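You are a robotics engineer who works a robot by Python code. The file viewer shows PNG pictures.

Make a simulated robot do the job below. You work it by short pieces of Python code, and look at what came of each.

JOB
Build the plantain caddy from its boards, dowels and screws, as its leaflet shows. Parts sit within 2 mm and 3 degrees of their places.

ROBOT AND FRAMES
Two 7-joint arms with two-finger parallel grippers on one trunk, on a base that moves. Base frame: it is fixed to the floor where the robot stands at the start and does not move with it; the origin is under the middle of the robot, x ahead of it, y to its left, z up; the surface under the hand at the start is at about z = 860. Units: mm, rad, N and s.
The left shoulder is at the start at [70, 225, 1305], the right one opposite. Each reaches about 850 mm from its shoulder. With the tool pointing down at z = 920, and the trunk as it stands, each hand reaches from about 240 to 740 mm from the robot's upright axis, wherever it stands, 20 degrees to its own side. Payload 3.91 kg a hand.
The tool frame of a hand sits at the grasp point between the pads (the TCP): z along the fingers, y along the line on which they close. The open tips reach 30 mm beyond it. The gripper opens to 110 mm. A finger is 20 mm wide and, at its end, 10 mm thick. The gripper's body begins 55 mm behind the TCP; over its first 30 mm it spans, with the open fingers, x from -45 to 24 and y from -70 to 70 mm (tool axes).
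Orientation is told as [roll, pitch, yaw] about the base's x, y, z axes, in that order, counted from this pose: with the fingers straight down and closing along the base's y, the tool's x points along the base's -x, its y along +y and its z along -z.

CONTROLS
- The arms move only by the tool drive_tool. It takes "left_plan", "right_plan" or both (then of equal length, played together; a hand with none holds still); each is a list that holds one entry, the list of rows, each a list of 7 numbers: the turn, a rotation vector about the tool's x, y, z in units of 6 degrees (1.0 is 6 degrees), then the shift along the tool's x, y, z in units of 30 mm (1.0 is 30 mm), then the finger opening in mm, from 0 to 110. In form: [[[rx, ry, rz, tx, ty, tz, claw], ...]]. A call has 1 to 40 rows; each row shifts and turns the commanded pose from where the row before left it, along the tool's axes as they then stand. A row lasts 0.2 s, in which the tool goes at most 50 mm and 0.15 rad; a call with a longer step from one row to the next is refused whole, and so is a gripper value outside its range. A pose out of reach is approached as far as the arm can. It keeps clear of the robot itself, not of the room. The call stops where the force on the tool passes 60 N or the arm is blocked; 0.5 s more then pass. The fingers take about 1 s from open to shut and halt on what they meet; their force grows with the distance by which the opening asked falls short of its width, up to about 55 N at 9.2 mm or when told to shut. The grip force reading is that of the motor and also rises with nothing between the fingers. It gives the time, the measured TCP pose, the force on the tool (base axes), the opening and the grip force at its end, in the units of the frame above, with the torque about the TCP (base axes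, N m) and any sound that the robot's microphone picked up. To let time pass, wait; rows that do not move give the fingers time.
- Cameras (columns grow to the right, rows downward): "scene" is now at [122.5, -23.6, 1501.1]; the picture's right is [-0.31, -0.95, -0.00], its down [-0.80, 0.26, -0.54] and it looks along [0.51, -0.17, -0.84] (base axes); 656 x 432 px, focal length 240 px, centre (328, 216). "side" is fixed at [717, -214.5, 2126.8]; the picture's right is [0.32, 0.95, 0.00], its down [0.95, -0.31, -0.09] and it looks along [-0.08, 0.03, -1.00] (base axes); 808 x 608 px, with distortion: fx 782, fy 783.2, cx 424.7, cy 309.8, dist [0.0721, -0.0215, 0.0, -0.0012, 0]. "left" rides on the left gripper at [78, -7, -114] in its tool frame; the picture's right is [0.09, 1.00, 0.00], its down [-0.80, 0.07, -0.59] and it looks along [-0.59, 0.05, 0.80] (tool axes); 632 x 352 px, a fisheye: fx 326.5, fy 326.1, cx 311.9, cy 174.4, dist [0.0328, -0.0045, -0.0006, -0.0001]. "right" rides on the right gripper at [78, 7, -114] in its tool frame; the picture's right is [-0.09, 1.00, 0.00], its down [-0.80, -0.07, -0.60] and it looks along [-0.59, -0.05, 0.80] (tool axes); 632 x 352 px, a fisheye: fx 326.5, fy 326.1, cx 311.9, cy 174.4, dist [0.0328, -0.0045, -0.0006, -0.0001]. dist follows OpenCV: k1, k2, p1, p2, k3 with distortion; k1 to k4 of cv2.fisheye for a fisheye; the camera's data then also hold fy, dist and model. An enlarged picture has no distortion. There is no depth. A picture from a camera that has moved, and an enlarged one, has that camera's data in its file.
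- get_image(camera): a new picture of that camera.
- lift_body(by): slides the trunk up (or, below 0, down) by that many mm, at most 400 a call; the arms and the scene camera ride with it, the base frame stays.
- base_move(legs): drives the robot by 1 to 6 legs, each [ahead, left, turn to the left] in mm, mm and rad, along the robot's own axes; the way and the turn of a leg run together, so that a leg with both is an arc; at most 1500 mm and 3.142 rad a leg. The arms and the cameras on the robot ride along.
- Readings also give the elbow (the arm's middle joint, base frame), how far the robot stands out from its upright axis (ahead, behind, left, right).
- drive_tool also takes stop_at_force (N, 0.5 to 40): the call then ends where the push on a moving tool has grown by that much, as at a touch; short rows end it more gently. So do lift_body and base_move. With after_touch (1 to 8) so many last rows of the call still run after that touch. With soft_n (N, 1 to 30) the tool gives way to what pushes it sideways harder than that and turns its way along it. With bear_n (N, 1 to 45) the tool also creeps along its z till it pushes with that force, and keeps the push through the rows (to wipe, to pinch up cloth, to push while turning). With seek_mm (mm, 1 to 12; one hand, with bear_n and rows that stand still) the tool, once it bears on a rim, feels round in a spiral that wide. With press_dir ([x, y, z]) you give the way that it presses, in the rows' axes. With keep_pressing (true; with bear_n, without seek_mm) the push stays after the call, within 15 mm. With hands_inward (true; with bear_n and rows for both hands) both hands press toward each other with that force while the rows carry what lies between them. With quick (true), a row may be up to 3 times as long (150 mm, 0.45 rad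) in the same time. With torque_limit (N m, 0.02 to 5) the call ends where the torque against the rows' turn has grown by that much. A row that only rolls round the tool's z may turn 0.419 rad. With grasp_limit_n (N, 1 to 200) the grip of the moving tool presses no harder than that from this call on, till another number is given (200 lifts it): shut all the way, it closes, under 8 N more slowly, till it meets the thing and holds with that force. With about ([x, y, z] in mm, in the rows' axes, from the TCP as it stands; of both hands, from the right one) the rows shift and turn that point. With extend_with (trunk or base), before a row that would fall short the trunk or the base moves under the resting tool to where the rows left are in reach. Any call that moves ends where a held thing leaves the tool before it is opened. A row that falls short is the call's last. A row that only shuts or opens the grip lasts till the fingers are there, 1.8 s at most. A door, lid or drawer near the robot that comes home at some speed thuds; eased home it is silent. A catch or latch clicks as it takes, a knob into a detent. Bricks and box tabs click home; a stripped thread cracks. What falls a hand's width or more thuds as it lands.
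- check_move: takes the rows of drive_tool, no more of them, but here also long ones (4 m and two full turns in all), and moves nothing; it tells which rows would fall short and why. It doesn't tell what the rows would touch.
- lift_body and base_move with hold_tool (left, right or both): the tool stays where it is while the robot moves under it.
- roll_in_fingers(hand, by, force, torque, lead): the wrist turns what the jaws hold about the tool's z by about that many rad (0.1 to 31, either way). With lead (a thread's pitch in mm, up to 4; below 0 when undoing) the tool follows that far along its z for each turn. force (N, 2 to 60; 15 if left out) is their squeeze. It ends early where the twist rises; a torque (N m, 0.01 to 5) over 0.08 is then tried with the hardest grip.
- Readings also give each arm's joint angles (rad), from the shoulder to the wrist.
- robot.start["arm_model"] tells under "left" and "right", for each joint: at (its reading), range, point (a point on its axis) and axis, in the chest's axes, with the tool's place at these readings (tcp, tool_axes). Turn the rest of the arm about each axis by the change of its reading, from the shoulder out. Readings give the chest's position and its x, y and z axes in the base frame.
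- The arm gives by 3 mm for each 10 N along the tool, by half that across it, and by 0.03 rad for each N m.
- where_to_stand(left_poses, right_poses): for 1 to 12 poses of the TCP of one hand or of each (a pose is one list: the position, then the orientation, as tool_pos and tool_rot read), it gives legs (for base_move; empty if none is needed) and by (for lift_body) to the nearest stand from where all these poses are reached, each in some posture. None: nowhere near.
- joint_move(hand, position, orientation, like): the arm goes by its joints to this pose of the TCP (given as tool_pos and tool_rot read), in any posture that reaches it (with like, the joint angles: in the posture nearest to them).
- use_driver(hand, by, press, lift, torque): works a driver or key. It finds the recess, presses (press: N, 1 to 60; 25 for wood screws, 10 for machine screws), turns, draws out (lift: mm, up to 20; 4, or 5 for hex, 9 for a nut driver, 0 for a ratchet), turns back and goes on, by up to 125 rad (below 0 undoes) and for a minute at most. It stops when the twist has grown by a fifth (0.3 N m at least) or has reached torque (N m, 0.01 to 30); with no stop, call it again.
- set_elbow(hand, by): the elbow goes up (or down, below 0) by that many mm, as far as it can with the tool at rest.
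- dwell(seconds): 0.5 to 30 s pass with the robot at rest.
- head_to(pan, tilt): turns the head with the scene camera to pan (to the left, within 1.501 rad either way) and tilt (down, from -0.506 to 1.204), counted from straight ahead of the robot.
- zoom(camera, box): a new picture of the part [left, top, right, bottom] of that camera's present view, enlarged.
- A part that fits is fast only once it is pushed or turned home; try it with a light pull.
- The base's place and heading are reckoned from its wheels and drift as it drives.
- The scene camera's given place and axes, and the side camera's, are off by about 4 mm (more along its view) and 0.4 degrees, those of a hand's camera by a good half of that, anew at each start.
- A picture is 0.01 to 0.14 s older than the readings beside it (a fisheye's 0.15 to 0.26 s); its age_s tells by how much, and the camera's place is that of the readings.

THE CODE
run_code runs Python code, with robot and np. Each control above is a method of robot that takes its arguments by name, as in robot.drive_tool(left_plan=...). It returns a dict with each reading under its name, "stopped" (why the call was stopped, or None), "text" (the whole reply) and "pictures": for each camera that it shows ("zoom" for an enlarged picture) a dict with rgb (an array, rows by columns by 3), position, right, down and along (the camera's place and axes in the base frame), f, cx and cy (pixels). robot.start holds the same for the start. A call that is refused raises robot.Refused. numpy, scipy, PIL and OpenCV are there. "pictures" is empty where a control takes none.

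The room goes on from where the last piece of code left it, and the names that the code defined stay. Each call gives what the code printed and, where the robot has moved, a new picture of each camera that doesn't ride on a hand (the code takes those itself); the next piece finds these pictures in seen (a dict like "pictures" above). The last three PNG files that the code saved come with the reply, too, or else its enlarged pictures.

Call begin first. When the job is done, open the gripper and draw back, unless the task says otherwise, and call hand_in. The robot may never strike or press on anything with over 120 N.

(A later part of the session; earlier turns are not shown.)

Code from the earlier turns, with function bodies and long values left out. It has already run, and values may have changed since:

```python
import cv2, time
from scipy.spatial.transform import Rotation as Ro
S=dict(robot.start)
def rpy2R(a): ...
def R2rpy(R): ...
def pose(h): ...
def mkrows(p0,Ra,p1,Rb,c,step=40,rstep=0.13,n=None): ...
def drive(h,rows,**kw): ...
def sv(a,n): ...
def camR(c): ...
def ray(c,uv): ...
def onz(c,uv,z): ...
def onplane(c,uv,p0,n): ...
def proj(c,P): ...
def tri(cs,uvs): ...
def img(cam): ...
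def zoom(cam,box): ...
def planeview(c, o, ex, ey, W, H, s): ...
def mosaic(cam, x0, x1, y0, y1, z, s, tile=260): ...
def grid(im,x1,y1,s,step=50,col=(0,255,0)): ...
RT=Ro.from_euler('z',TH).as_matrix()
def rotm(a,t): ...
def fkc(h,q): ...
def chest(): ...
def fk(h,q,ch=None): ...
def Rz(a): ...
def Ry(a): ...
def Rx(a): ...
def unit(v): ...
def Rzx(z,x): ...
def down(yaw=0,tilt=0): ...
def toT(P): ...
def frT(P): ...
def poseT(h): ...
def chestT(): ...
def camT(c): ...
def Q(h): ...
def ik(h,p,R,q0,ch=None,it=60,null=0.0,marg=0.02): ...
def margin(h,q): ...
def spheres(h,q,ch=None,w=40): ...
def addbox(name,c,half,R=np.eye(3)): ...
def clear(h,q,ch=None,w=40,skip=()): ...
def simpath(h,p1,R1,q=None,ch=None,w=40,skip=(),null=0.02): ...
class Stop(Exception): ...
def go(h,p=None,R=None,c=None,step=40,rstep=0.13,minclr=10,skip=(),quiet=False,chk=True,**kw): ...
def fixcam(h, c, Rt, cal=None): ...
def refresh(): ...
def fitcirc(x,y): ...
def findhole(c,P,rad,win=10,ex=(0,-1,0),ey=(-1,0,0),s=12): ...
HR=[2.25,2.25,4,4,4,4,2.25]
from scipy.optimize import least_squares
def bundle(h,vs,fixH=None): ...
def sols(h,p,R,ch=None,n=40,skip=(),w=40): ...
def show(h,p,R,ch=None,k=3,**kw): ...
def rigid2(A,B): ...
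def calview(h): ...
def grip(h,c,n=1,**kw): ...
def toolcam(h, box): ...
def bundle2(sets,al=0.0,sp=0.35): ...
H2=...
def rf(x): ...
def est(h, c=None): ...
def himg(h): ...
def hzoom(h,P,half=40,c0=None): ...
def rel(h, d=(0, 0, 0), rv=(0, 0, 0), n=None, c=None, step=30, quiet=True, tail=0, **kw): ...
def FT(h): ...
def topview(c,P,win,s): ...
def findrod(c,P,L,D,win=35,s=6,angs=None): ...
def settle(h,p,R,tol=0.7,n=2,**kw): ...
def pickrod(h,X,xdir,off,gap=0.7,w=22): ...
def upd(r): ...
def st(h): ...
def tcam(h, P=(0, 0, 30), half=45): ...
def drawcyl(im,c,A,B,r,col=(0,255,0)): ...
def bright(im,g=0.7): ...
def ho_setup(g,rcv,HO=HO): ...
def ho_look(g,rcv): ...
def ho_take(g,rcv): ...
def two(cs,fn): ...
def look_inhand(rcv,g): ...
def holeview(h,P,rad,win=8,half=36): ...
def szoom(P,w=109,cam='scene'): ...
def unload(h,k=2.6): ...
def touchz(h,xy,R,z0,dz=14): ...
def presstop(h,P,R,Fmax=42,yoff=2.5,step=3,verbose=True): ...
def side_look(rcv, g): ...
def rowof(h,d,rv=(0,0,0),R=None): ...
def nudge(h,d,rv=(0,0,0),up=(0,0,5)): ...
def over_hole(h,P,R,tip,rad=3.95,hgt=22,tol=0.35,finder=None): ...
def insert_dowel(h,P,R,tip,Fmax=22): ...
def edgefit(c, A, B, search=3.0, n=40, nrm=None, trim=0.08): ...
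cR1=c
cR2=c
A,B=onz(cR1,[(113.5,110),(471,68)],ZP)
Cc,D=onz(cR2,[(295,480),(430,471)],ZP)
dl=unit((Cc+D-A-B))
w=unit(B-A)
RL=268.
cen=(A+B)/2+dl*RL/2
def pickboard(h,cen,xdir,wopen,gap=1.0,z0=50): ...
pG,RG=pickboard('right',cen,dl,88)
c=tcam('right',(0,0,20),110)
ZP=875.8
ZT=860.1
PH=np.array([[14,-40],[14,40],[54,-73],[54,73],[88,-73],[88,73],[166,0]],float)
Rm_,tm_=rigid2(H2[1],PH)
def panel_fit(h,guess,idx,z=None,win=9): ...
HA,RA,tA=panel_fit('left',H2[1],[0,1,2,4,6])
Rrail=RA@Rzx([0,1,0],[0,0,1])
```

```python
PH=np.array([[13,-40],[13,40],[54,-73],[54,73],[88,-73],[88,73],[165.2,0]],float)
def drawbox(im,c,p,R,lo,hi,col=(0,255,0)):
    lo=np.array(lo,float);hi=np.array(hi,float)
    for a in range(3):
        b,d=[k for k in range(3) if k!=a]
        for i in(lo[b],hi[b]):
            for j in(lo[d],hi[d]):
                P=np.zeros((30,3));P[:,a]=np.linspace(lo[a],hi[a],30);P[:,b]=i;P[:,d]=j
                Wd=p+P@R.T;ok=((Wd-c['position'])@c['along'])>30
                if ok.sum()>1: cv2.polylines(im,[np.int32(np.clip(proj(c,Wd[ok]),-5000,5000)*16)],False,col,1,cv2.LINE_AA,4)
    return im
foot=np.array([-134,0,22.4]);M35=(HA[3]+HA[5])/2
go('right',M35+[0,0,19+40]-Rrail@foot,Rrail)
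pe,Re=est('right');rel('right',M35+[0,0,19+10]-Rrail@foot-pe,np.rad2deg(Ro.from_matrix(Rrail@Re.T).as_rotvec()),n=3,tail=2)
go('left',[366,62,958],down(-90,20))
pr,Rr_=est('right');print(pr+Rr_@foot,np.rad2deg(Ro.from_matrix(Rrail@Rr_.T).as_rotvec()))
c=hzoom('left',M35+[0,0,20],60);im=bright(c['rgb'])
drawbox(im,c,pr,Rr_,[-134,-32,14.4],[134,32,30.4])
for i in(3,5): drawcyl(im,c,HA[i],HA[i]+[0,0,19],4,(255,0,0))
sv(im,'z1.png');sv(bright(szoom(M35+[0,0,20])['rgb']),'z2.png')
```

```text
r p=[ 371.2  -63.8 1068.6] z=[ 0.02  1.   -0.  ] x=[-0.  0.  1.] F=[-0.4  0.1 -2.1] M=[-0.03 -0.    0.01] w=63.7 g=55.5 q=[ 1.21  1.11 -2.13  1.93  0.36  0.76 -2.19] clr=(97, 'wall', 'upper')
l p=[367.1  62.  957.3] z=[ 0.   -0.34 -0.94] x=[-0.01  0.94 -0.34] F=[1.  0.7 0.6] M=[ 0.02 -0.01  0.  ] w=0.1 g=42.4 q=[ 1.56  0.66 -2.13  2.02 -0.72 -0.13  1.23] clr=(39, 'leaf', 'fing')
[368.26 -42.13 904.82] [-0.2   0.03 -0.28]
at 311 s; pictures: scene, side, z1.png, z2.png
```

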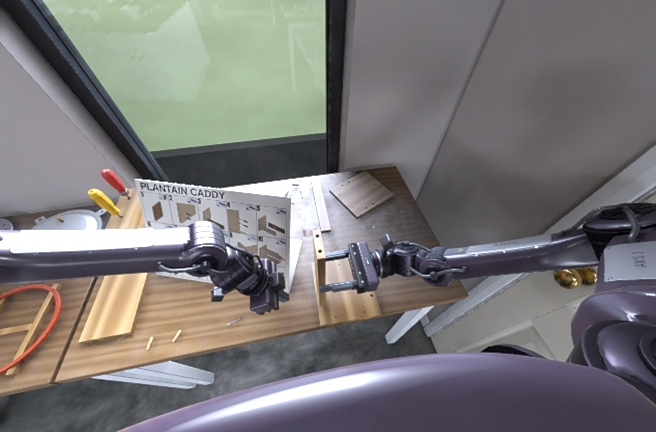

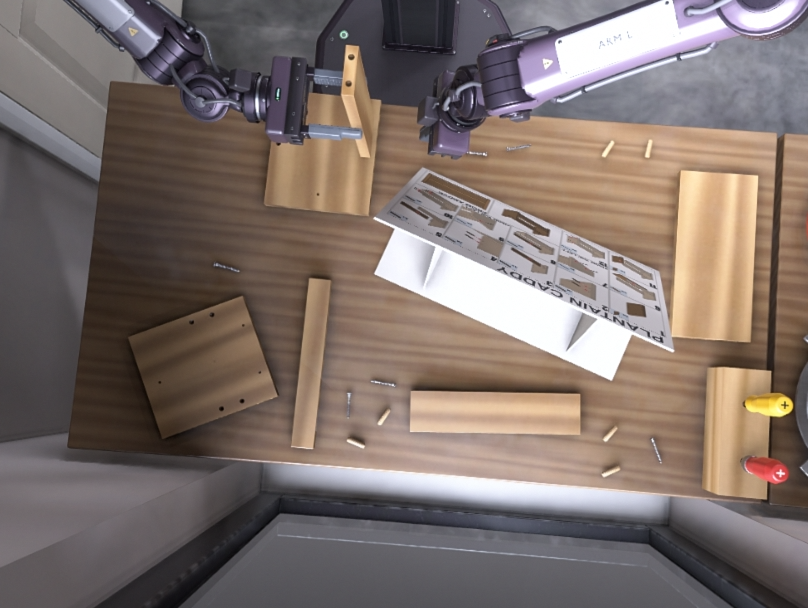

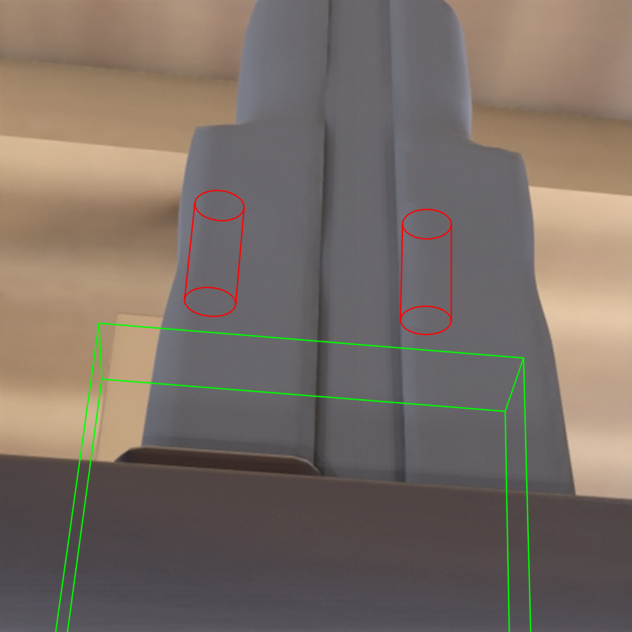

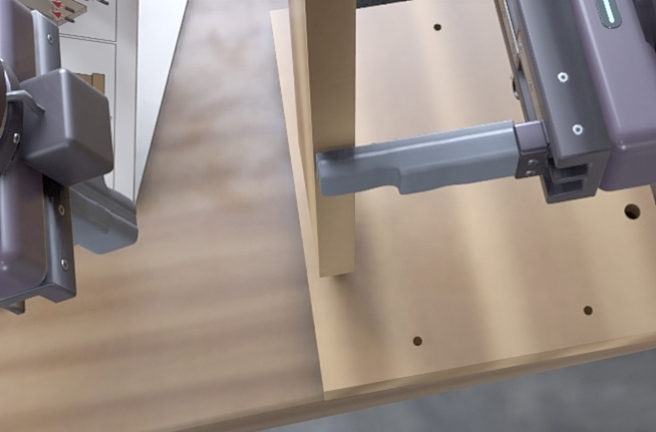

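```python
go('left',[362,50,990],down(-90,38),c=70)
def joint_view(obs,h,lo,hi,dow,half=60):
    pr,Rr_=est(h);M=np.mean(dow,0)
    c=hzoom(obs,M+[0,0,20],half);im=bright(c['rgb'])
    drawbox(im,c,pr,Rr_,lo,hi)
    for D in dow: drawcyl(im,c,D,D+[0,0,19],4,(255,0,0))
    return c,im,pr,Rr_
c,im,pr,Rr_=joint_view('left','right',[-134,-32,14.4],[134,32,30.4],[HA[3],HA[5]])
sv(np.hstack([im,bright(c['rgb'])]),'z1.png')
```

```text
l p=[360.3  49.4 990.4] z=[ 0.   -0.61 -0.79] x=[ 0.01  0.79 -0.61] F=[ 0.3  0.2 -0.1] M=[ 0.02 -0.01 -0.01] w=69.9 g=0.1 q=[ 1.5   0.88 -2.11  2.08 -0.47  0.    1.02] clr=(60, 'leaf', 'fing')
at 313 s; pictures: scene, side, z1.png
```

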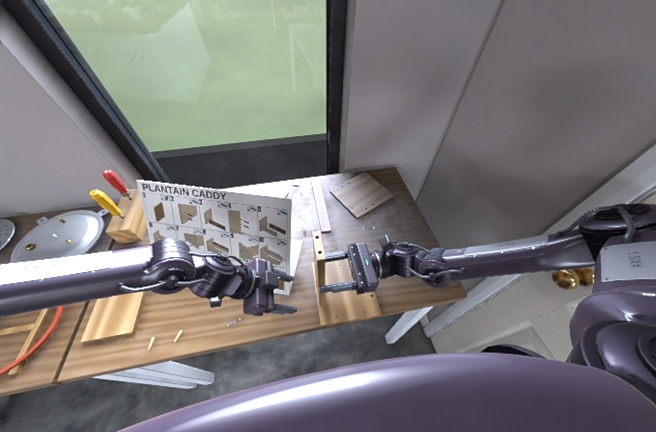

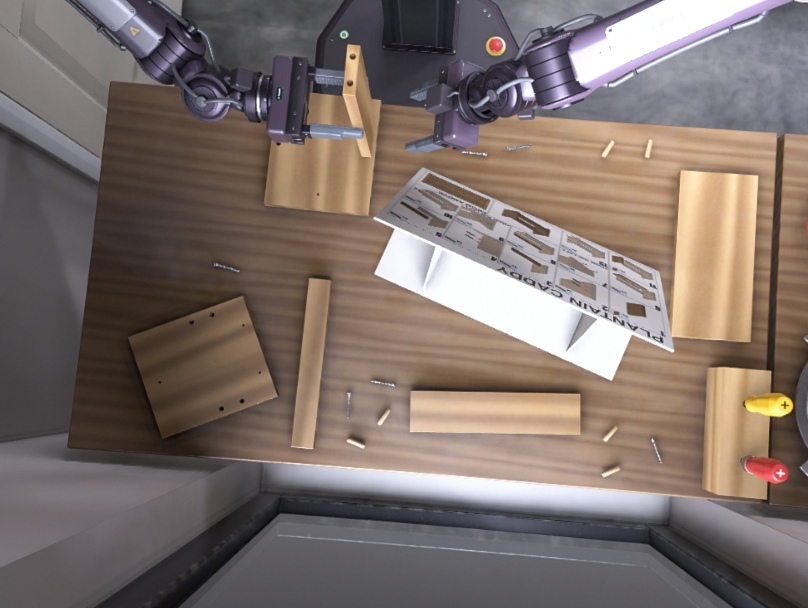

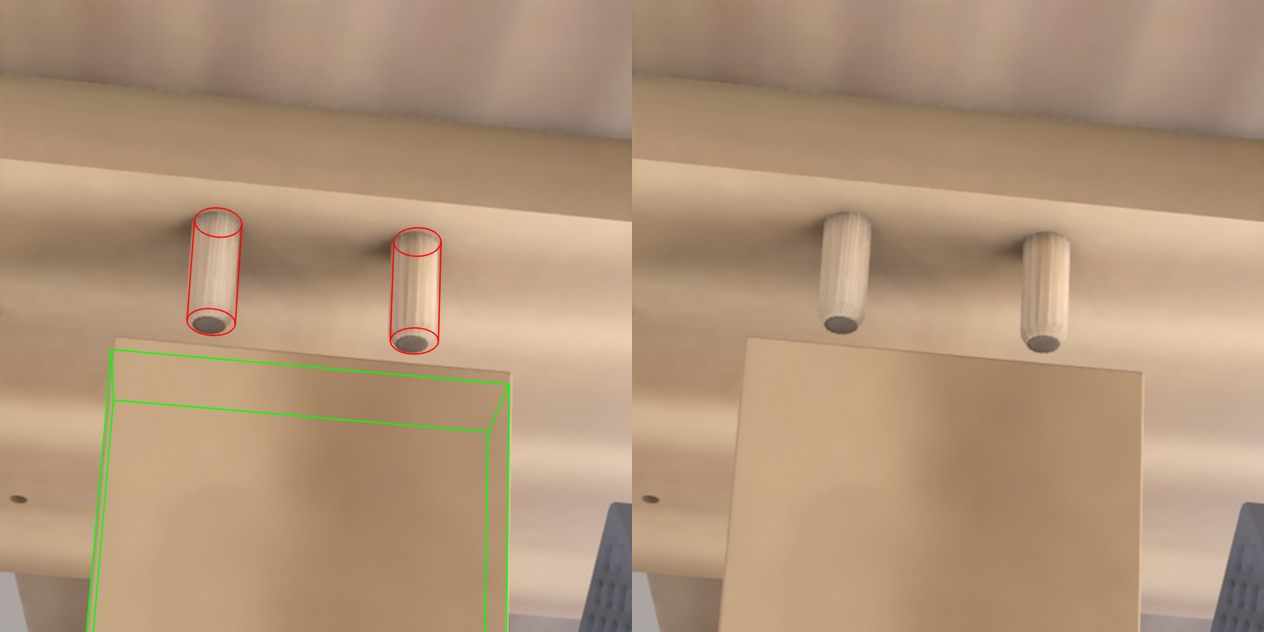

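```python
cJ1=c
go('left',[305,20,985],down(-40,35),c=70)
c,im,pr,Rr_=joint_view('left','right',[-134,-32,14.4],[134,32,30.4],[HA[3],HA[5]]);cJ2=c
sv(np.hstack([im,bright(c['rgb'])]),'z1.png')
```

```text
l p=[305.3  19.3 987. ] z=[ 0.43 -0.38 -0.82] x=[-0.63  0.53 -0.57] F=[-0.3  0.1  1.5] M=[-0.02  0.01 -0.01] w=69.9 g=0.1 q=[ 1.2   0.74 -2.01  2.33 -0.42 -0.99  1.78] clr=(105, 'leaf', 'fing')
at 315 s; pictures: scene, side, z1.png
```

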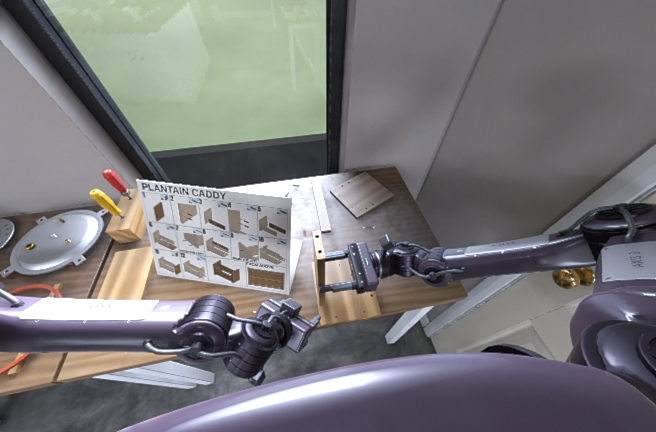

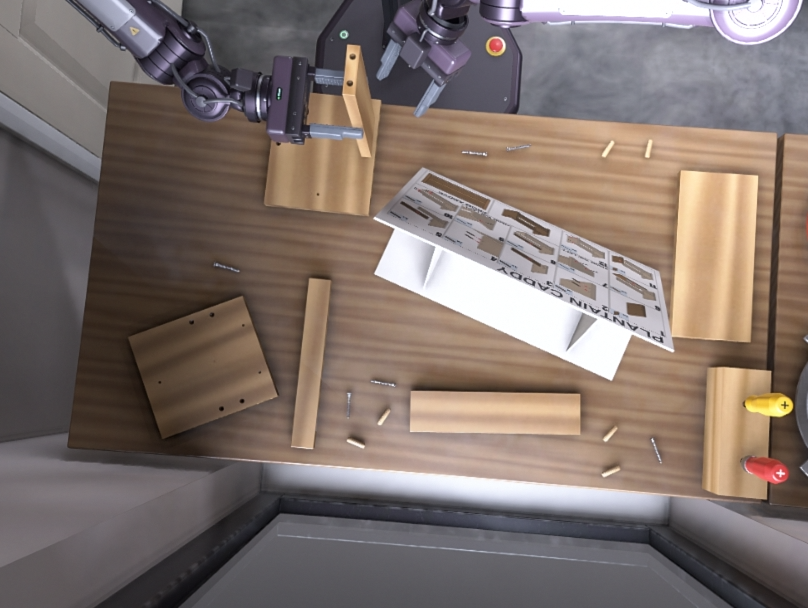

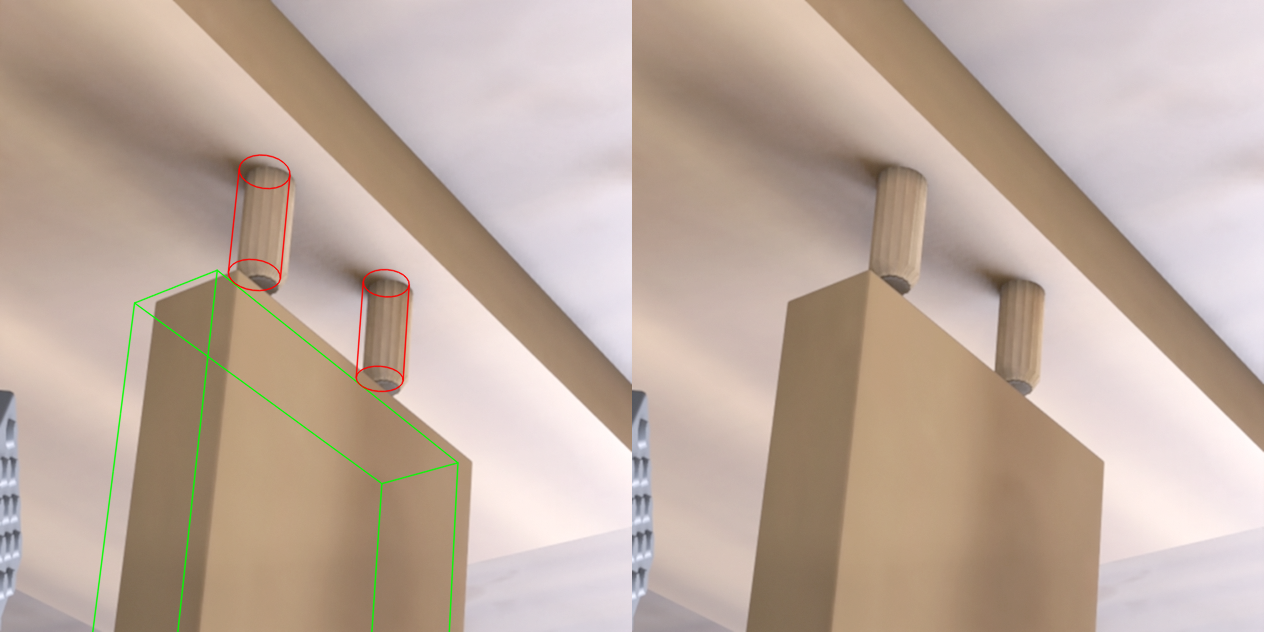

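```python
def regcam(c,P,uv):
    P=np.array(P,float).reshape(-1,3);uv=np.array(uv,float).reshape(-1,2)
    def f(x):
        d=dict(c);d['position']=c['position']+x;return np.r_[(proj(d,P).reshape(-1,2)-uv).ravel(),x/1.0]
    s=least_squares(f,np.zeros(3));d=dict(c);d['position']=c['position']+s.x;print('  reg',s.x,'res',np.round(np.abs(s.fun[:-3]).max(),1));return d
def fitpose(obs,p0,R0_,rot=(0,0,1),prior=None):
    # obs: list of (cam, local point, uv); fits translation and the chosen rotations (table axes)
    rot=np.array(rot,float)
    def un(x): return p0+x[:3],Ro.from_rotvec(np.deg2rad(x[3:])*(rot>0)).as_matrix()@R0_
    def f(x):
        p,R=un(x);o=[proj(c,p+R@np.array(l,float))-np.array(uv) for c,l,uv in obs]
        return np.r_[np.ravel(o),x[:3]/(np.array(prior) if prior is not None else 30),x[3:]/np.maximum(rot,1e-3)]
    s=least_squares(f,np.zeros(6));print('  fit',s.x,'res',np.round(s.fun[:-6],1));return un(s.x)
tops=[HA[3]+[0,0,19],HA[5]+[0,0,19]]
a=regcam(cJ1,tops,[(209,325),(411,344)]);b=regcam(cJ2,tops,[(261,284),(384,387)])
print(Rr_[:,1])
sy=np.sign(Rr_[0,1])
obs=[(a,(0,-32*sy,8),(115,337)),(a,(0,32*sy,8),(511,372)),(b,(0,-32*sy,8),(238,270)),(b,(0,32*sy,8),(472,461)),(b,(0,-32*sy,-8),(156,302))]
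pf,Rf=fitpose(obs,pr+Rr_@foot,Rr_,(0,0,2))
print('foot',pf,'err',np.mean(tops,0)-pf,np.rad2deg(Ro.from_matrix(Rrail@Rf.T).as_rotvec()))
sv(im[::8,::8],'z1.png')
```

```text
reg [ 0.31  0.56 -0.29] res 0.4
  reg [-1.37 -0.24 -0.93] res 0.7
[ 1.   -0.01 -0.  ]
  fit [ 0.65  1.78 -1.65 -0.    0.   -0.26] res [-0.5  0.9  2.1  1.9  0.2 -1.7  1.2  0.1 -1.4 -1.2]
foot [369.49 -40.21 904.02] err [-0.28 -0.79 -9.22] [-0.15 -0.08 -0.04]
at 315 s; pictures: z1.png
```

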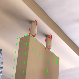

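```python
rel('right',[-0.3,-0.8,-6],n=3,tail=1)
z0=est('right')[0][2]+(9.2-6)*-1
r=rel('right',[0,0,-16],n=16,stop_at_force=5)
rel('right',[0,0,-0.5],tail=3);print(st('right'),'depth',z0-est('right')[0][2])
c,im,pr,Rr_=joint_view('left','right',[-134,-32,14.4],[134,32,30.4],[HA[3],HA[5]])
sv(np.hstack([im,bright(c['rgb'])]),'z1.png')
```

```text
r p=[ 368.4  -64.  1028.4] z=[0.01 1.   0.  ] x=[-0. -0.  1.] F=[ 1.3 -0.1 -1.7] M=[-0.05 -0.05 -0.02] w=63.7 g=55.0 q=[ 1.09  1.02 -2.11  1.78  0.43  0.81 -2.2 ] clr=(99, 'leaf', 'fing') depth 2.284676907809171
at 319 s; pictures: scene, side, z1.png
```

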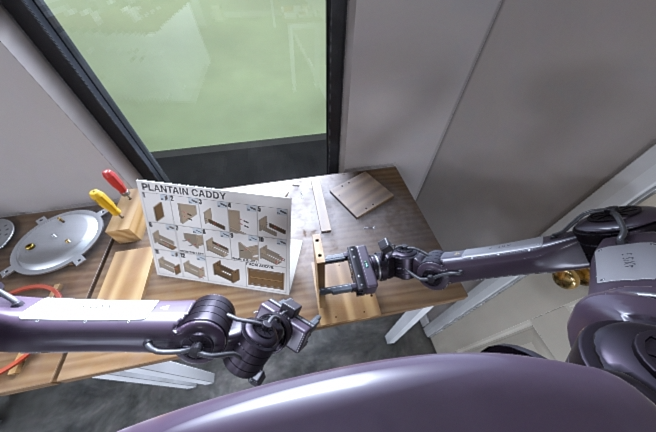

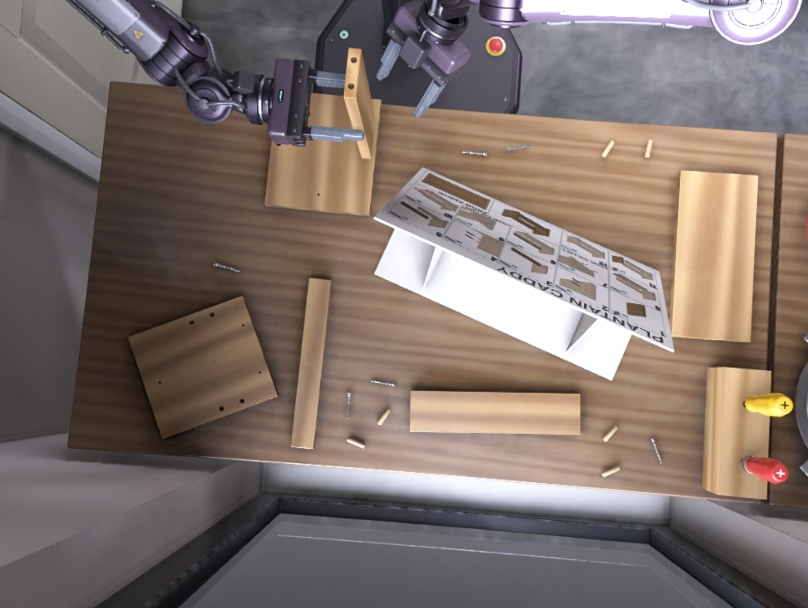

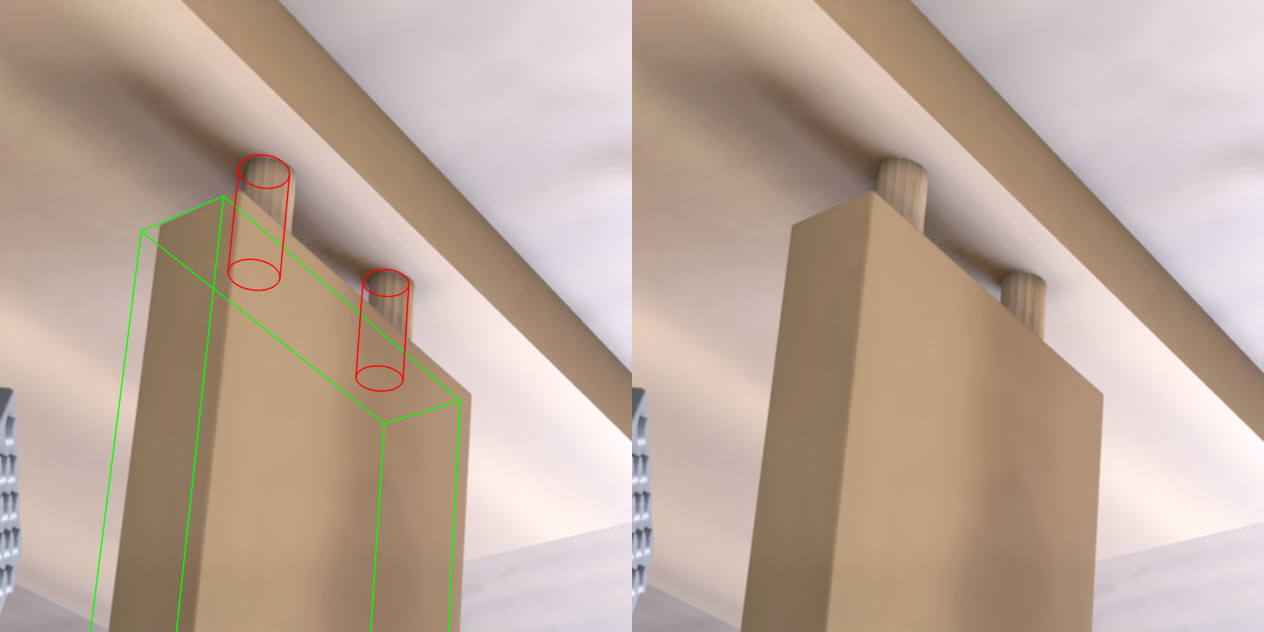

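```python
log=[]
for i in range(22):
    rel('right',[0,0,-1.5],n=1,tail=2);p,R=est('right');F=FT('right')
    print(round(z0-p[2],1),F,np.array(S['right_moment'])@RT,np.rad2deg(Ro.from_matrix(Rrail@R.T).as_rotvec()))
    if F[2]>30 or z0-p[2]>20.5: break
c,im,pr,Rr_=joint_view('left','right',[-134,-32,14.4],[134,32,30.4],[HA[3],HA[5]])
sv(np.hstack([im,bright(c['rgb'])]),'z1.png')
```

```text
2.3 [ 0.64 -0.4   1.6 ] [ 0.01 -0.02 -0.05] [-0.09  0.04 -0.12]
4.0 [ 0.13 -1.68  6.8 ] [-0.16  0.01  0.02] [-0.05  0.14 -0.13]
5.0 [ 0.22 -1.1  10.17] [-0.05  0.1  -0.05] [-0.12  0.03 -0.18]
5.2 [-0.44 -2.12 11.83] [-0.1   0.16 -0.01] [-0.2   0.02 -0.1 ]
5.3 [-0.17 -2.71 14.27] [-0.04  0.13  0.  ] [-0.37  0.16 -0.09]
6.5 [-0.35 -1.94 16.43] [-0.01  0.19  0.01] [-0.48  0.1  -0.15]
6.4 [-1.   -2.92 18.82] [ 0.07  0.22 -0.06] [-0.72  0.09 -0.17]
6.7 [ 0.14 -3.   20.19] [ 0.11  0.24 -0.02] [-0.97  0.2  -0.2 ]
7.4 [-0.38 -2.95 22.05] [ 0.18  0.26 -0.05] [-1.14  0.2  -0.24]
8.5 [-0.21 -3.4  24.76] [ 0.29  0.23 -0.02] [-1.27  0.25 -0.33]
8.6 [-0.97 -3.83 26.86] [ 0.36  0.3  -0.06] [-1.53  0.15 -0.34]
9.4 [-0.9  -4.27 28.99] [0.45 0.3  0.05] [-1.71  0.28 -0.3 ]
11.1 [-1.76 -4.54 30.94] [ 0.53  0.37 -0.04] [-1.95  0.27 -0.39]
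at 328 s; pictures: scene, side, z1.png
```

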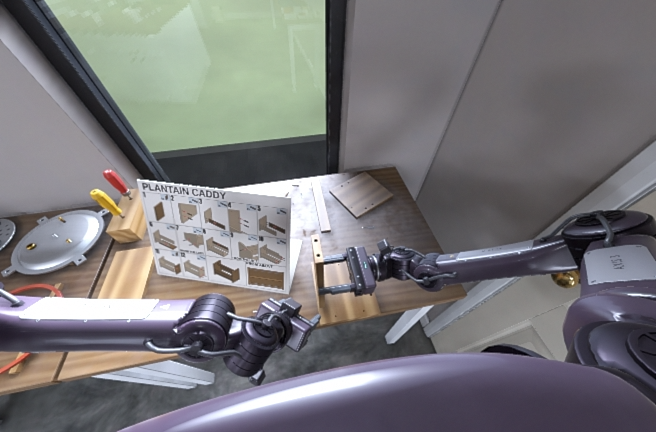

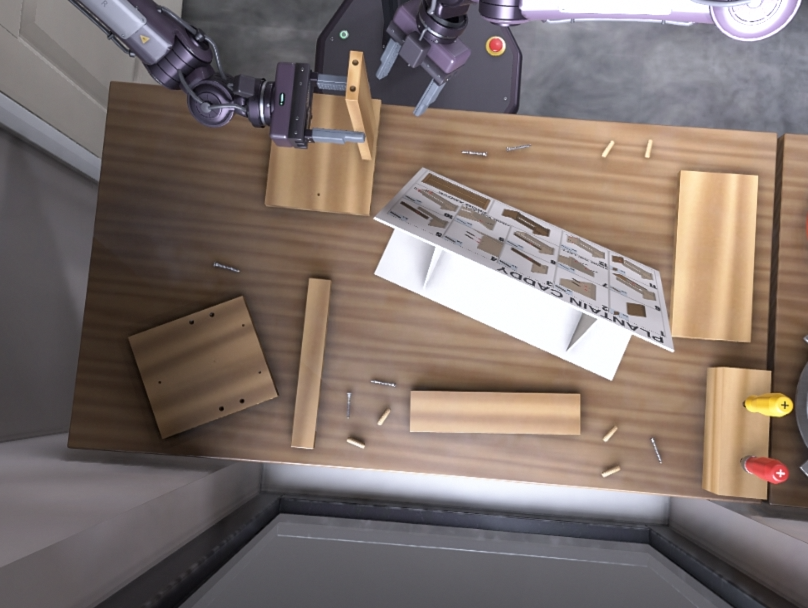

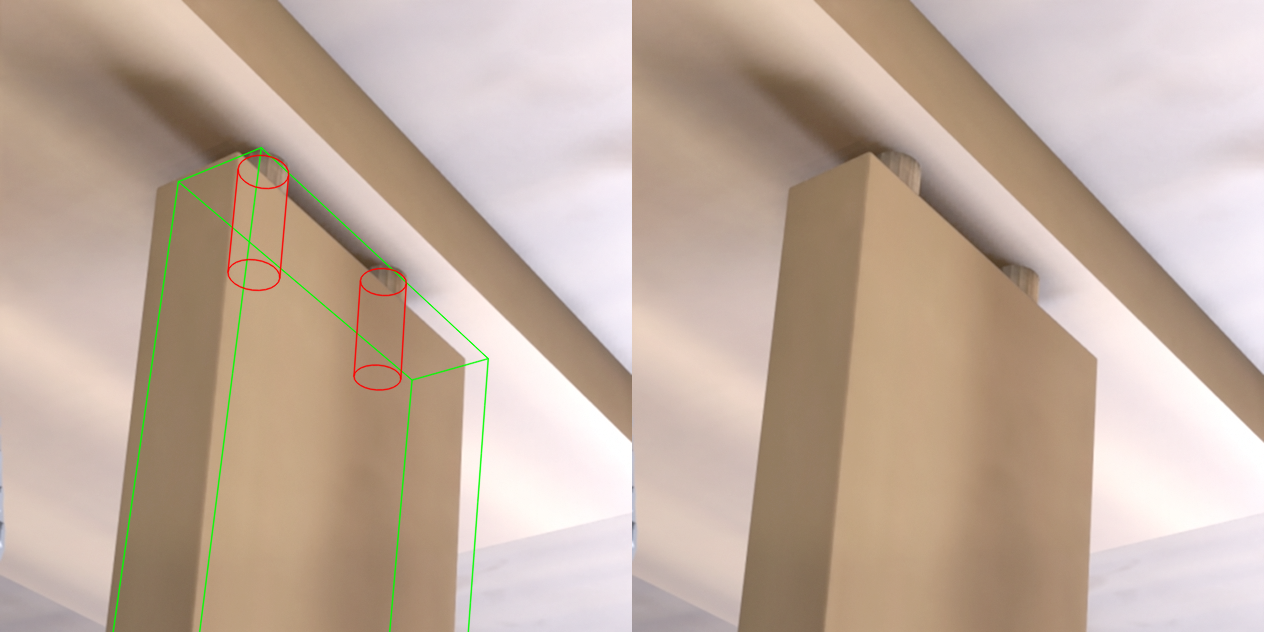

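```python
print(unload('right',4.0),st('right'))
grip('right',90);rel('right',[0,-60,0],n=3)
go('right',[375,-190,1180],down(270,50),quiet=True)
go('right',[372,-90,1250],down(270,0),c=60)
M35=M35+[-0.5,1,0]
ctop=hzoom('right',M35+[0,0,277],60)
sv(bright(ctop['rgb']),'z2.png')
c=hzoom('left',M35+[0,0,20],60);sv(bright(c['rgb']),'z1.png')
```

```text
[1.33 1.23 2.25] r p=[ 368.5  -64.2 1020.5] z=[0.01 1.   0.02] x=[-0.   -0.02  1.  ] F=[1.3 1.2 2.2] M=[ 0.49 -0.04  0.02] w=63.7 g=55.0 q=[ 1.06  0.99 -2.09  1.75  0.46  0.83 -2.2 ] clr=(96, 'leaf', 'fing')
r p=[ 370.5  -91.9 1250.8] z=[ 0.  0. -1.] x=[-0.  1.  0.] F=[-0.2 -0.9  0.3] M=[-0.03  0.03 -0.01] w=59.7 g=0.0 q=[ 2.57  0.5  -2.1   2.17 -1.08  0.7  -1.52] clr=(193, 'leaf', 'fing')
at 341 s; pictures: scene, side, z2.png, z1.png
```

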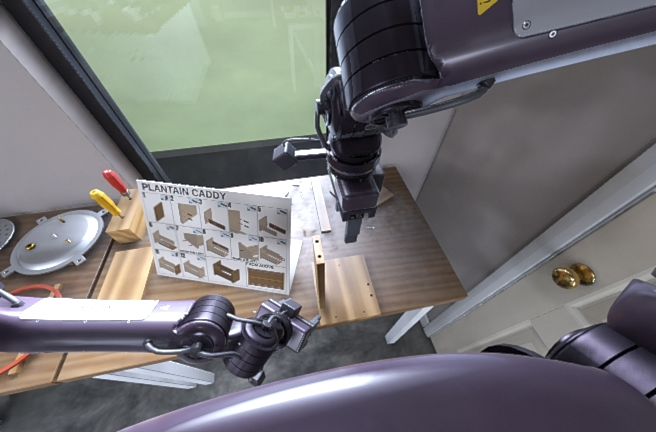

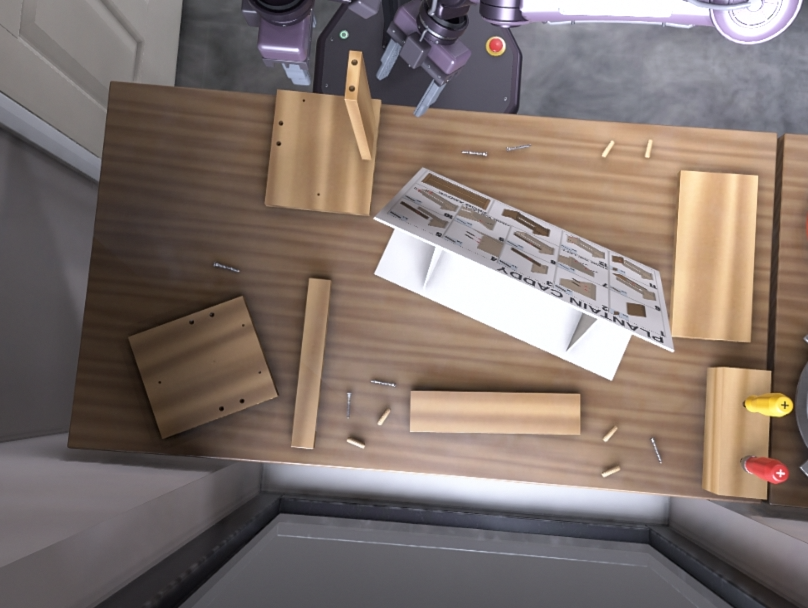

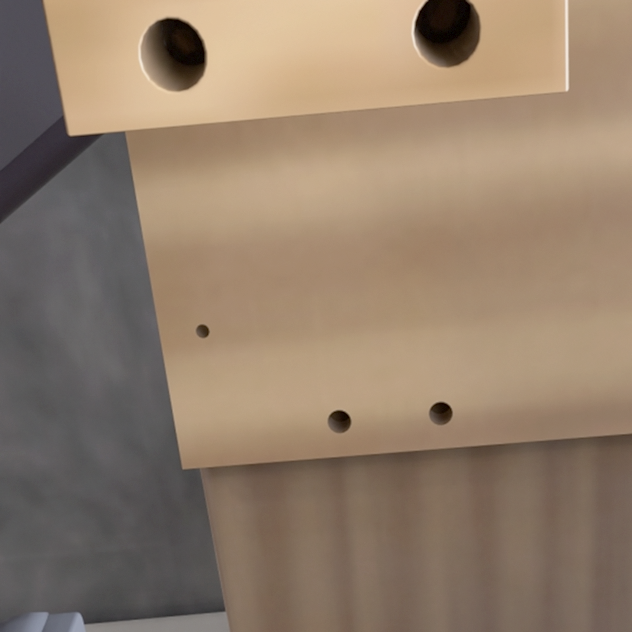

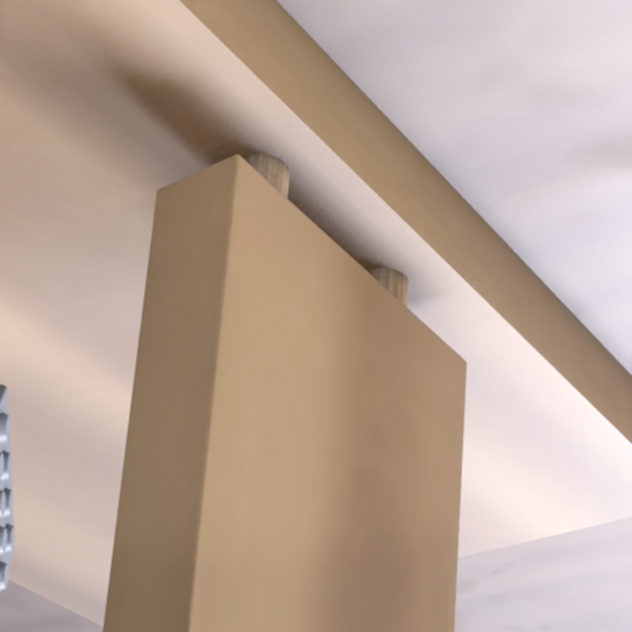

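```python
for z in(1150,1153,1156):
    P=onz(ctop,[(173,54),(446,31)],z);print(z,P.mean(0),np.linalg.norm(P[0]-P[1]))
P=onz(ctop,[(173,54),(446,31)],1153).mean(0)
def presstop(h,P,R,Fmax=42,yoff=2.5,step=3,nmax=30,lift=35):
    P=np.array(P,float);p=P+R[:,1]*yoff+[0,0,30]
    go(h,p+[0,0,14],R,c=0,quiet=True);pe,_=est(h)
    d=p-pe;rel(h,[d[0],d[1],d[2]+5],n=2)
    r=rel(h,[0,0,-15],n=15,stop_at_force=3)
    if not r['stopped']: raise Stop('no touch')
    rel(h,[0,0,-0.5],tail=2)
    log=[(round(est(h)[0][2]-30,1),round(FT(h)[2]))];lat=np.zeros(3)
    for i in range(nmax):
        F=FT(h);cor=np.r_[np.clip(F[:2]/12,-.4,.4),0]*(np.abs(F)>1.5)
        rel(h,cor+[0,0,-min(step,max(0.8,(Fmax+1.5-F[2])/2.6))],n=1,tail=2);log.append((round(est(h)[0][2]-30,1),round(FT(h)[2])))
        if FT(h)[2]>Fmax: break
    print([(float(a),b) for a,b in log],FT(h));z=est(h)[0][2]-30
    rel(h,[0,0,FT(h)[2]/2.6+2],n=5,tail=1)
    rel(h,[0,0,lift],n=3,tail=1);return z
print(presstop('right',P,down(270,0),Fmax=53,yoff=0))
c=hzoom('left',M35+[0,0,10],60);sv(bright(c['rgb']),'z1.png')
```

```text
1150 [ 367.31  -39.83 1150.  ] 35.12189691150817
1153 [ 367.47  -39.49 1153.  ] 34.63363464331768
1156 [ 367.64  -39.16 1156.  ] 34.14537237512724
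[(1155.5, 1), (1156.7, 9), (1156.7, 17), (1155.9, 24), (1156.1, 31), (1154.0, 35), (1152.5, 40), (1153.4, 44), (1152.0, 49), (1151.2, 53), (1150.5, 54)] [-2.02 -2.65 54.07]
1150.5243286486539
at 356 s; pictures: scene, side, z1.png
```

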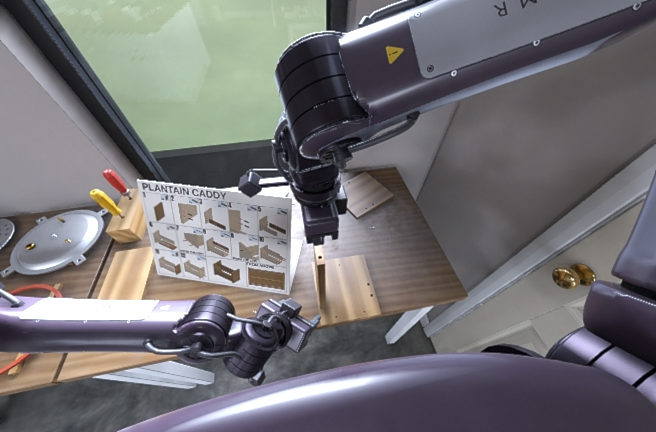

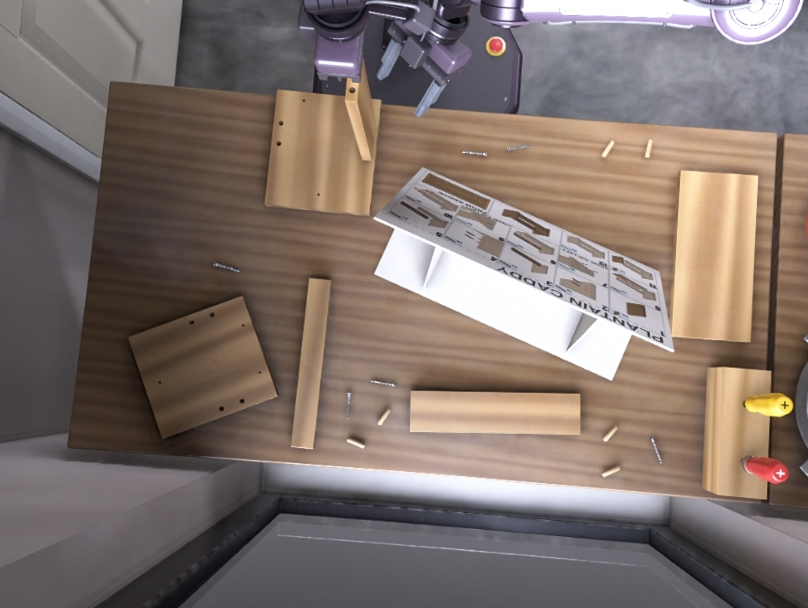

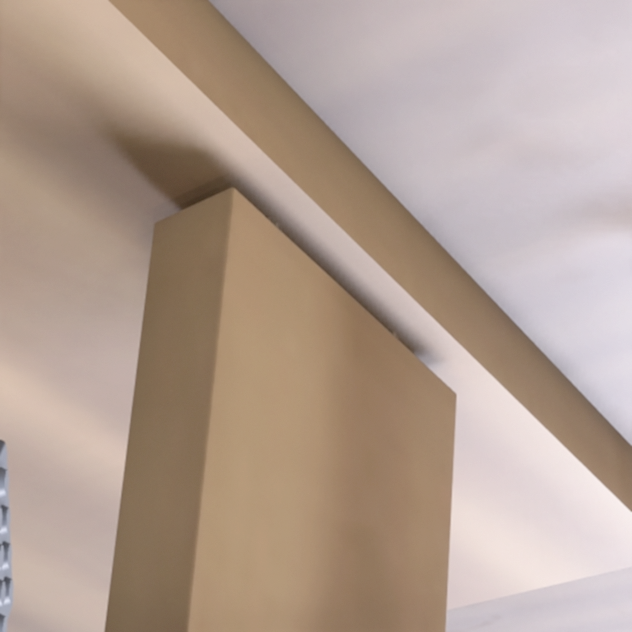

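```python
def drive2(dl,dr,n=1,tail=2,**kw):
    L=[rowof('left',np.array(dl)/n)]*n+[rowof('left',(0,0,0))]*tail
    Rr=[rowof('right',np.array(dr)/n)]*n+[rowof('right',(0,0,0))]*tail
    return upd(robot.drive_tool(left_plan=[L],right_plan=[Rr],**kw))
Ptop=np.array([P[0],P[1],1150.5])
RL_=down(-90,45);RR_=down(90,45);edge=np.array([10,0,30.])
go('right',[380,-170,1240],down(180,0),c=0,quiet=True)
go('right',Ptop+[-17,-30,40]-RR_@edge,RR_)
go('left',[330,90,1080],down(-90,40),c=0,quiet=True)
go('left',[370,60,1210],RL_,quiet=True)
go('left',Ptop+[17,0,12]-RL_@edge,RL_)
go('right',Ptop+[-17,0,12]-RR_@edge,RR_)
for h,R,du in(('left',RL_,17),('right',RR_,-17)):
    p,Re=est(h);print(p+Re@edge-Ptop)
sv(bright(szoom(Ptop,160)['rgb']),'z1.png')
```

```text
r p=[ 351.7  -83.1 1221.5] z=[ 0.    0.71 -0.71] x=[-0.   -0.71 -0.71] F=[-0.2  0.4  0.2] M=[0.02 0.02 0.01] w=0.0 g=40.5 q=[ 2.06  1.29 -1.91  2.4  -0.78  0.46  1.37] clr=(74, 'wall', 'upper')
l p=[ 384.6  -25.2 1190.2] z=[ 0.   -0.71 -0.71] x=[ 0.    0.71 -0.71] F=[-0.   0.1 -0.1] M=[0.04 0.01 0.  ] w=0.0 g=37.7 q=[ 1.74  0.82 -1.72  2.19 -0.7   0.2   1.47] clr=(137, 'leaf', 'fing')
r p=[ 352.5  -53.2 1190.4] z=[ 0.    0.71 -0.7 ] x=[ 0.   -0.7  -0.71] F=[-0.1 -0.3  0. ] M=[ 0.01  0.04 -0.02] w=0.0 g=40.3 q=[ 1.93  1.17 -1.92  2.39 -0.69  0.3   1.37] clr=(90, 'wall', 'upper')
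[17.52 -0.21 11.08]
[-14.97   1.23  11.36]
at 370 s; pictures: scene, side, z1.png
```

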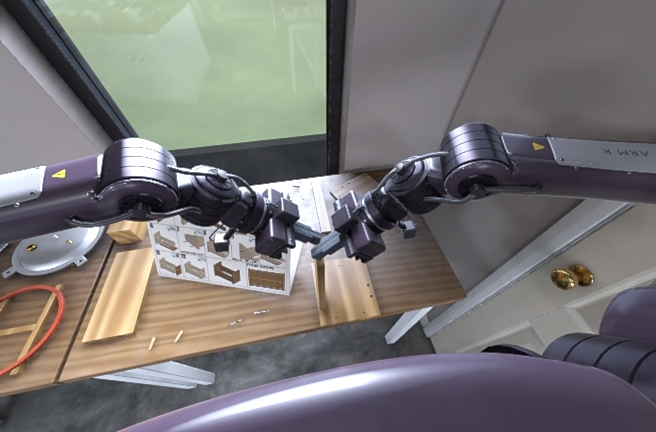

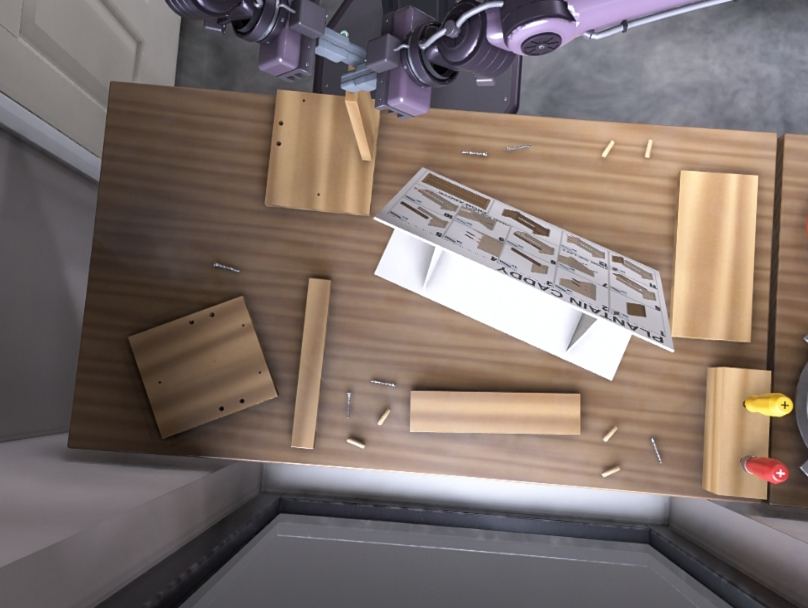

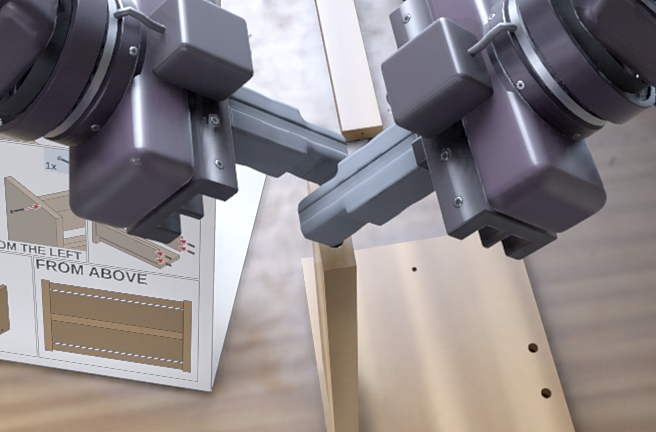

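```python
def press2(edgeL,edgeR,Fmax=47,nmax=40,zstop=None):
    for h in('left','right'):
        r=rel(h,[0,0,-20],n=20,stop_at_force=2.5)
        if not r['stopped']: raise Stop('no touch '+h)
    drive2([0,0,-.5],[0,0,-.5]);tot={h:np.zeros(3) for h in('left','right')}
    for i in range(nmax):
        d={}
        for h in('left','right'):
            F=FT(h);dz=-np.clip((Fmax+1.5-F[2])/3.5,0,2.0)
            d[h]=np.r_[np.clip(F[:2]/8,-.8,.8),dz];tot[h]+=d[h]
        r=drive2(d['left'],d['right'])
        zs=[(lambda p,R:(p+R@e)[2])(*est(h)) for h,e in(('left',edgeL),('right',edgeR))]
        print(np.round(zs,1),FT('left'),FT('right'))
        if r['stopped']: break
        if min(FT('left')[2],FT('right')[2])>Fmax-1: break
    return tot
def release2(tot):
    for k in range(4):
        d={h:np.r_[-tot[h][:2]/4,FT(h)[2]/3.2/(4-k)] for h in tot};drive2(d['left'],d['right'])
    drive2([0,0,25],[0,0,25],n=3)
rel('right',[-2,-1,0])
tot=press2(edge,edge);print(tot)
sv(bright(szoom(M35,80)['rgb']),'z1.png')
release2(tot)
```

```text
[1149.8 1150.7] [-1.16  1.18  5.18] [ 1.22 -1.03  5.95]
[1149.9 1150.6] [-0.89  2.1   9.44] [-0.26 -2.47  8.6 ]
[1149.7 1151.3] [-1.3   0.16 13.34] [ 0.89 -0.6  14.26]
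[1149.4 1150.4] [-1.    0.48 15.09] [ 0.06  0.26 20.55]
[1150.1 1149.3] [-0.17  0.7  21.12] [-0.48 -0.2  24.54]
[1149.  1149.8] [-1.04  0.59 24.79] [-0.33  0.32 28.12]
[1149.3 1150.8] [-0.3   1.32 27.04] [ 0.03  0.12 29.59]
[1148.3 1148.8] [-0.29  0.72 28.9 ] [ 0.44 -0.44 32.64]
[1147.2 1148.5] [-0.82  1.4  30.64] [ 0.04 -0.   34.84]
[1146.5 1147.7] [-1.34  2.16 32.34] [ 0.81 -0.67 36.97]
[1145.5 1146.3] [-0.12 -0.02 34.14] [-0.18  0.42 39.82]
[1144.6 1145.3] [ 0.94 -0.37 36.65] [-0.45  0.62 42.32]
[1144.6 1144.5] [-0.33  1.61 39.3 ] [ 0.56 -1.08 44.73]
[1144.3 1144.3] [ 1.39  1.81 43.86] [ 0.7  -1.22 47.08]
[1144.5 1145.3] [ 1.59  0.39 45.56] [-0.13  0.71 48.53]
[1144.  1145.2] [ 2.14  0.02 47.21] [-0.33  0.76 48.4 ]
{'left': array([ -0.7 ,   1.74, -30.17]), 'right': array([  0.33,  -0.64, -27.25])}
at 395 s; pictures: scene, side, z1.png
```

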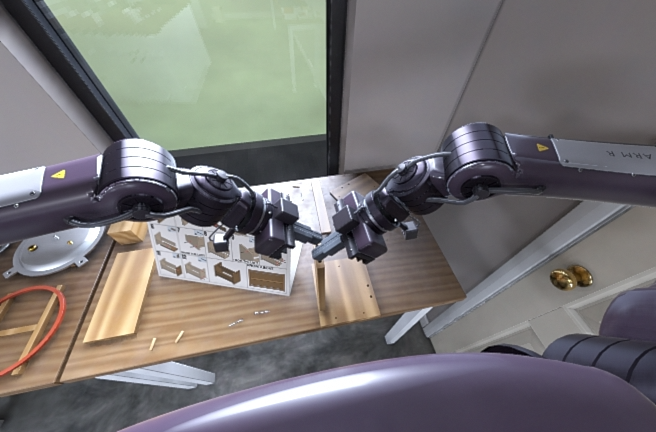

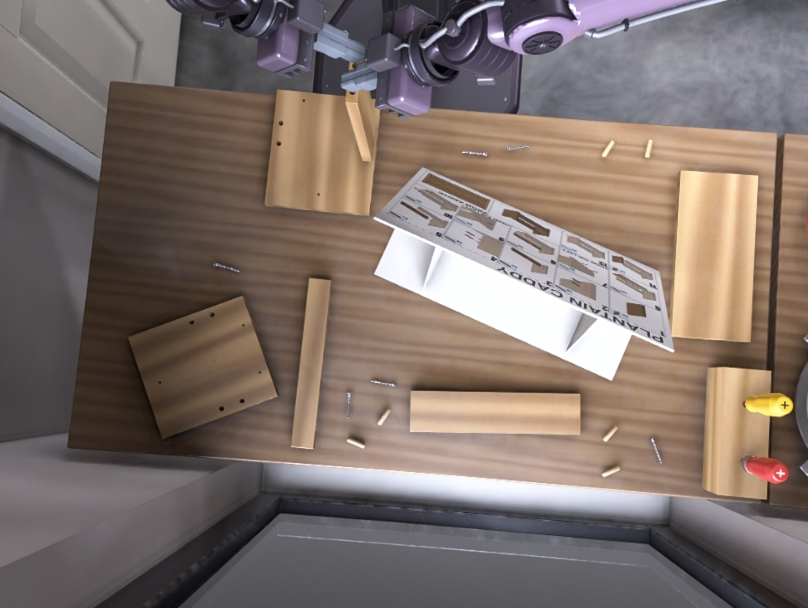

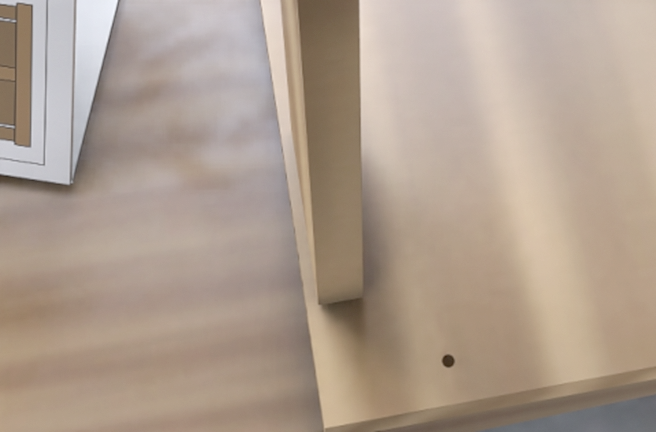

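```python
drive2([0,40,25],[0,-40,25],n=3)
addbox('rail1',[368.5,-40,1010],[33,9,135])
go('right',[380,-230,1200],down(130,20),c=24,quiet=True)
go('left',[340,200,1150],down(-90,10),quiet=True)
go('left',[350,345,1000],down(-150,0),c=30,quiet=True)
def finddowel(h,P,yaw,L=30,D=8):
    R=down(yaw,0);go(h,np.array([P[0],P[1],935])-R[:,0]*0,R,c=30,quiet=True)
    Pz=[P[0],P[1],ZT+D/2];c=hzoom(h,Pz,55)
    X,d,im=findrod(c,Pz,L,D);d=d*np.sign(d@R[:,0]);print(X,d,np.rad2deg(np.arctan2(d[1],d[0])));return X,d,im
X,d,im=finddowel('left',[350,352],-200)
sv(im,'z1.png');print(st('left'))
```

```text
[345.04 350.48 864.1 ] [ 0.88 -0.47 -0.  ] -27.99999999999892
l p=[349.4 350.8 935.2] z=[ 0.  0. -1.] x=[ 0.94 -0.34  0.  ] F=[0.1 0.6 0.4] M=[-0.02 -0.02 -0.02] w=30.0 g=0.0 q=[ 1.59  1.29 -2.2   1.97 -1.   -0.22 -1.32] clr=(127, 'leafrib', 'cam')
at 405 s; pictures: scene, side, z1.png
```

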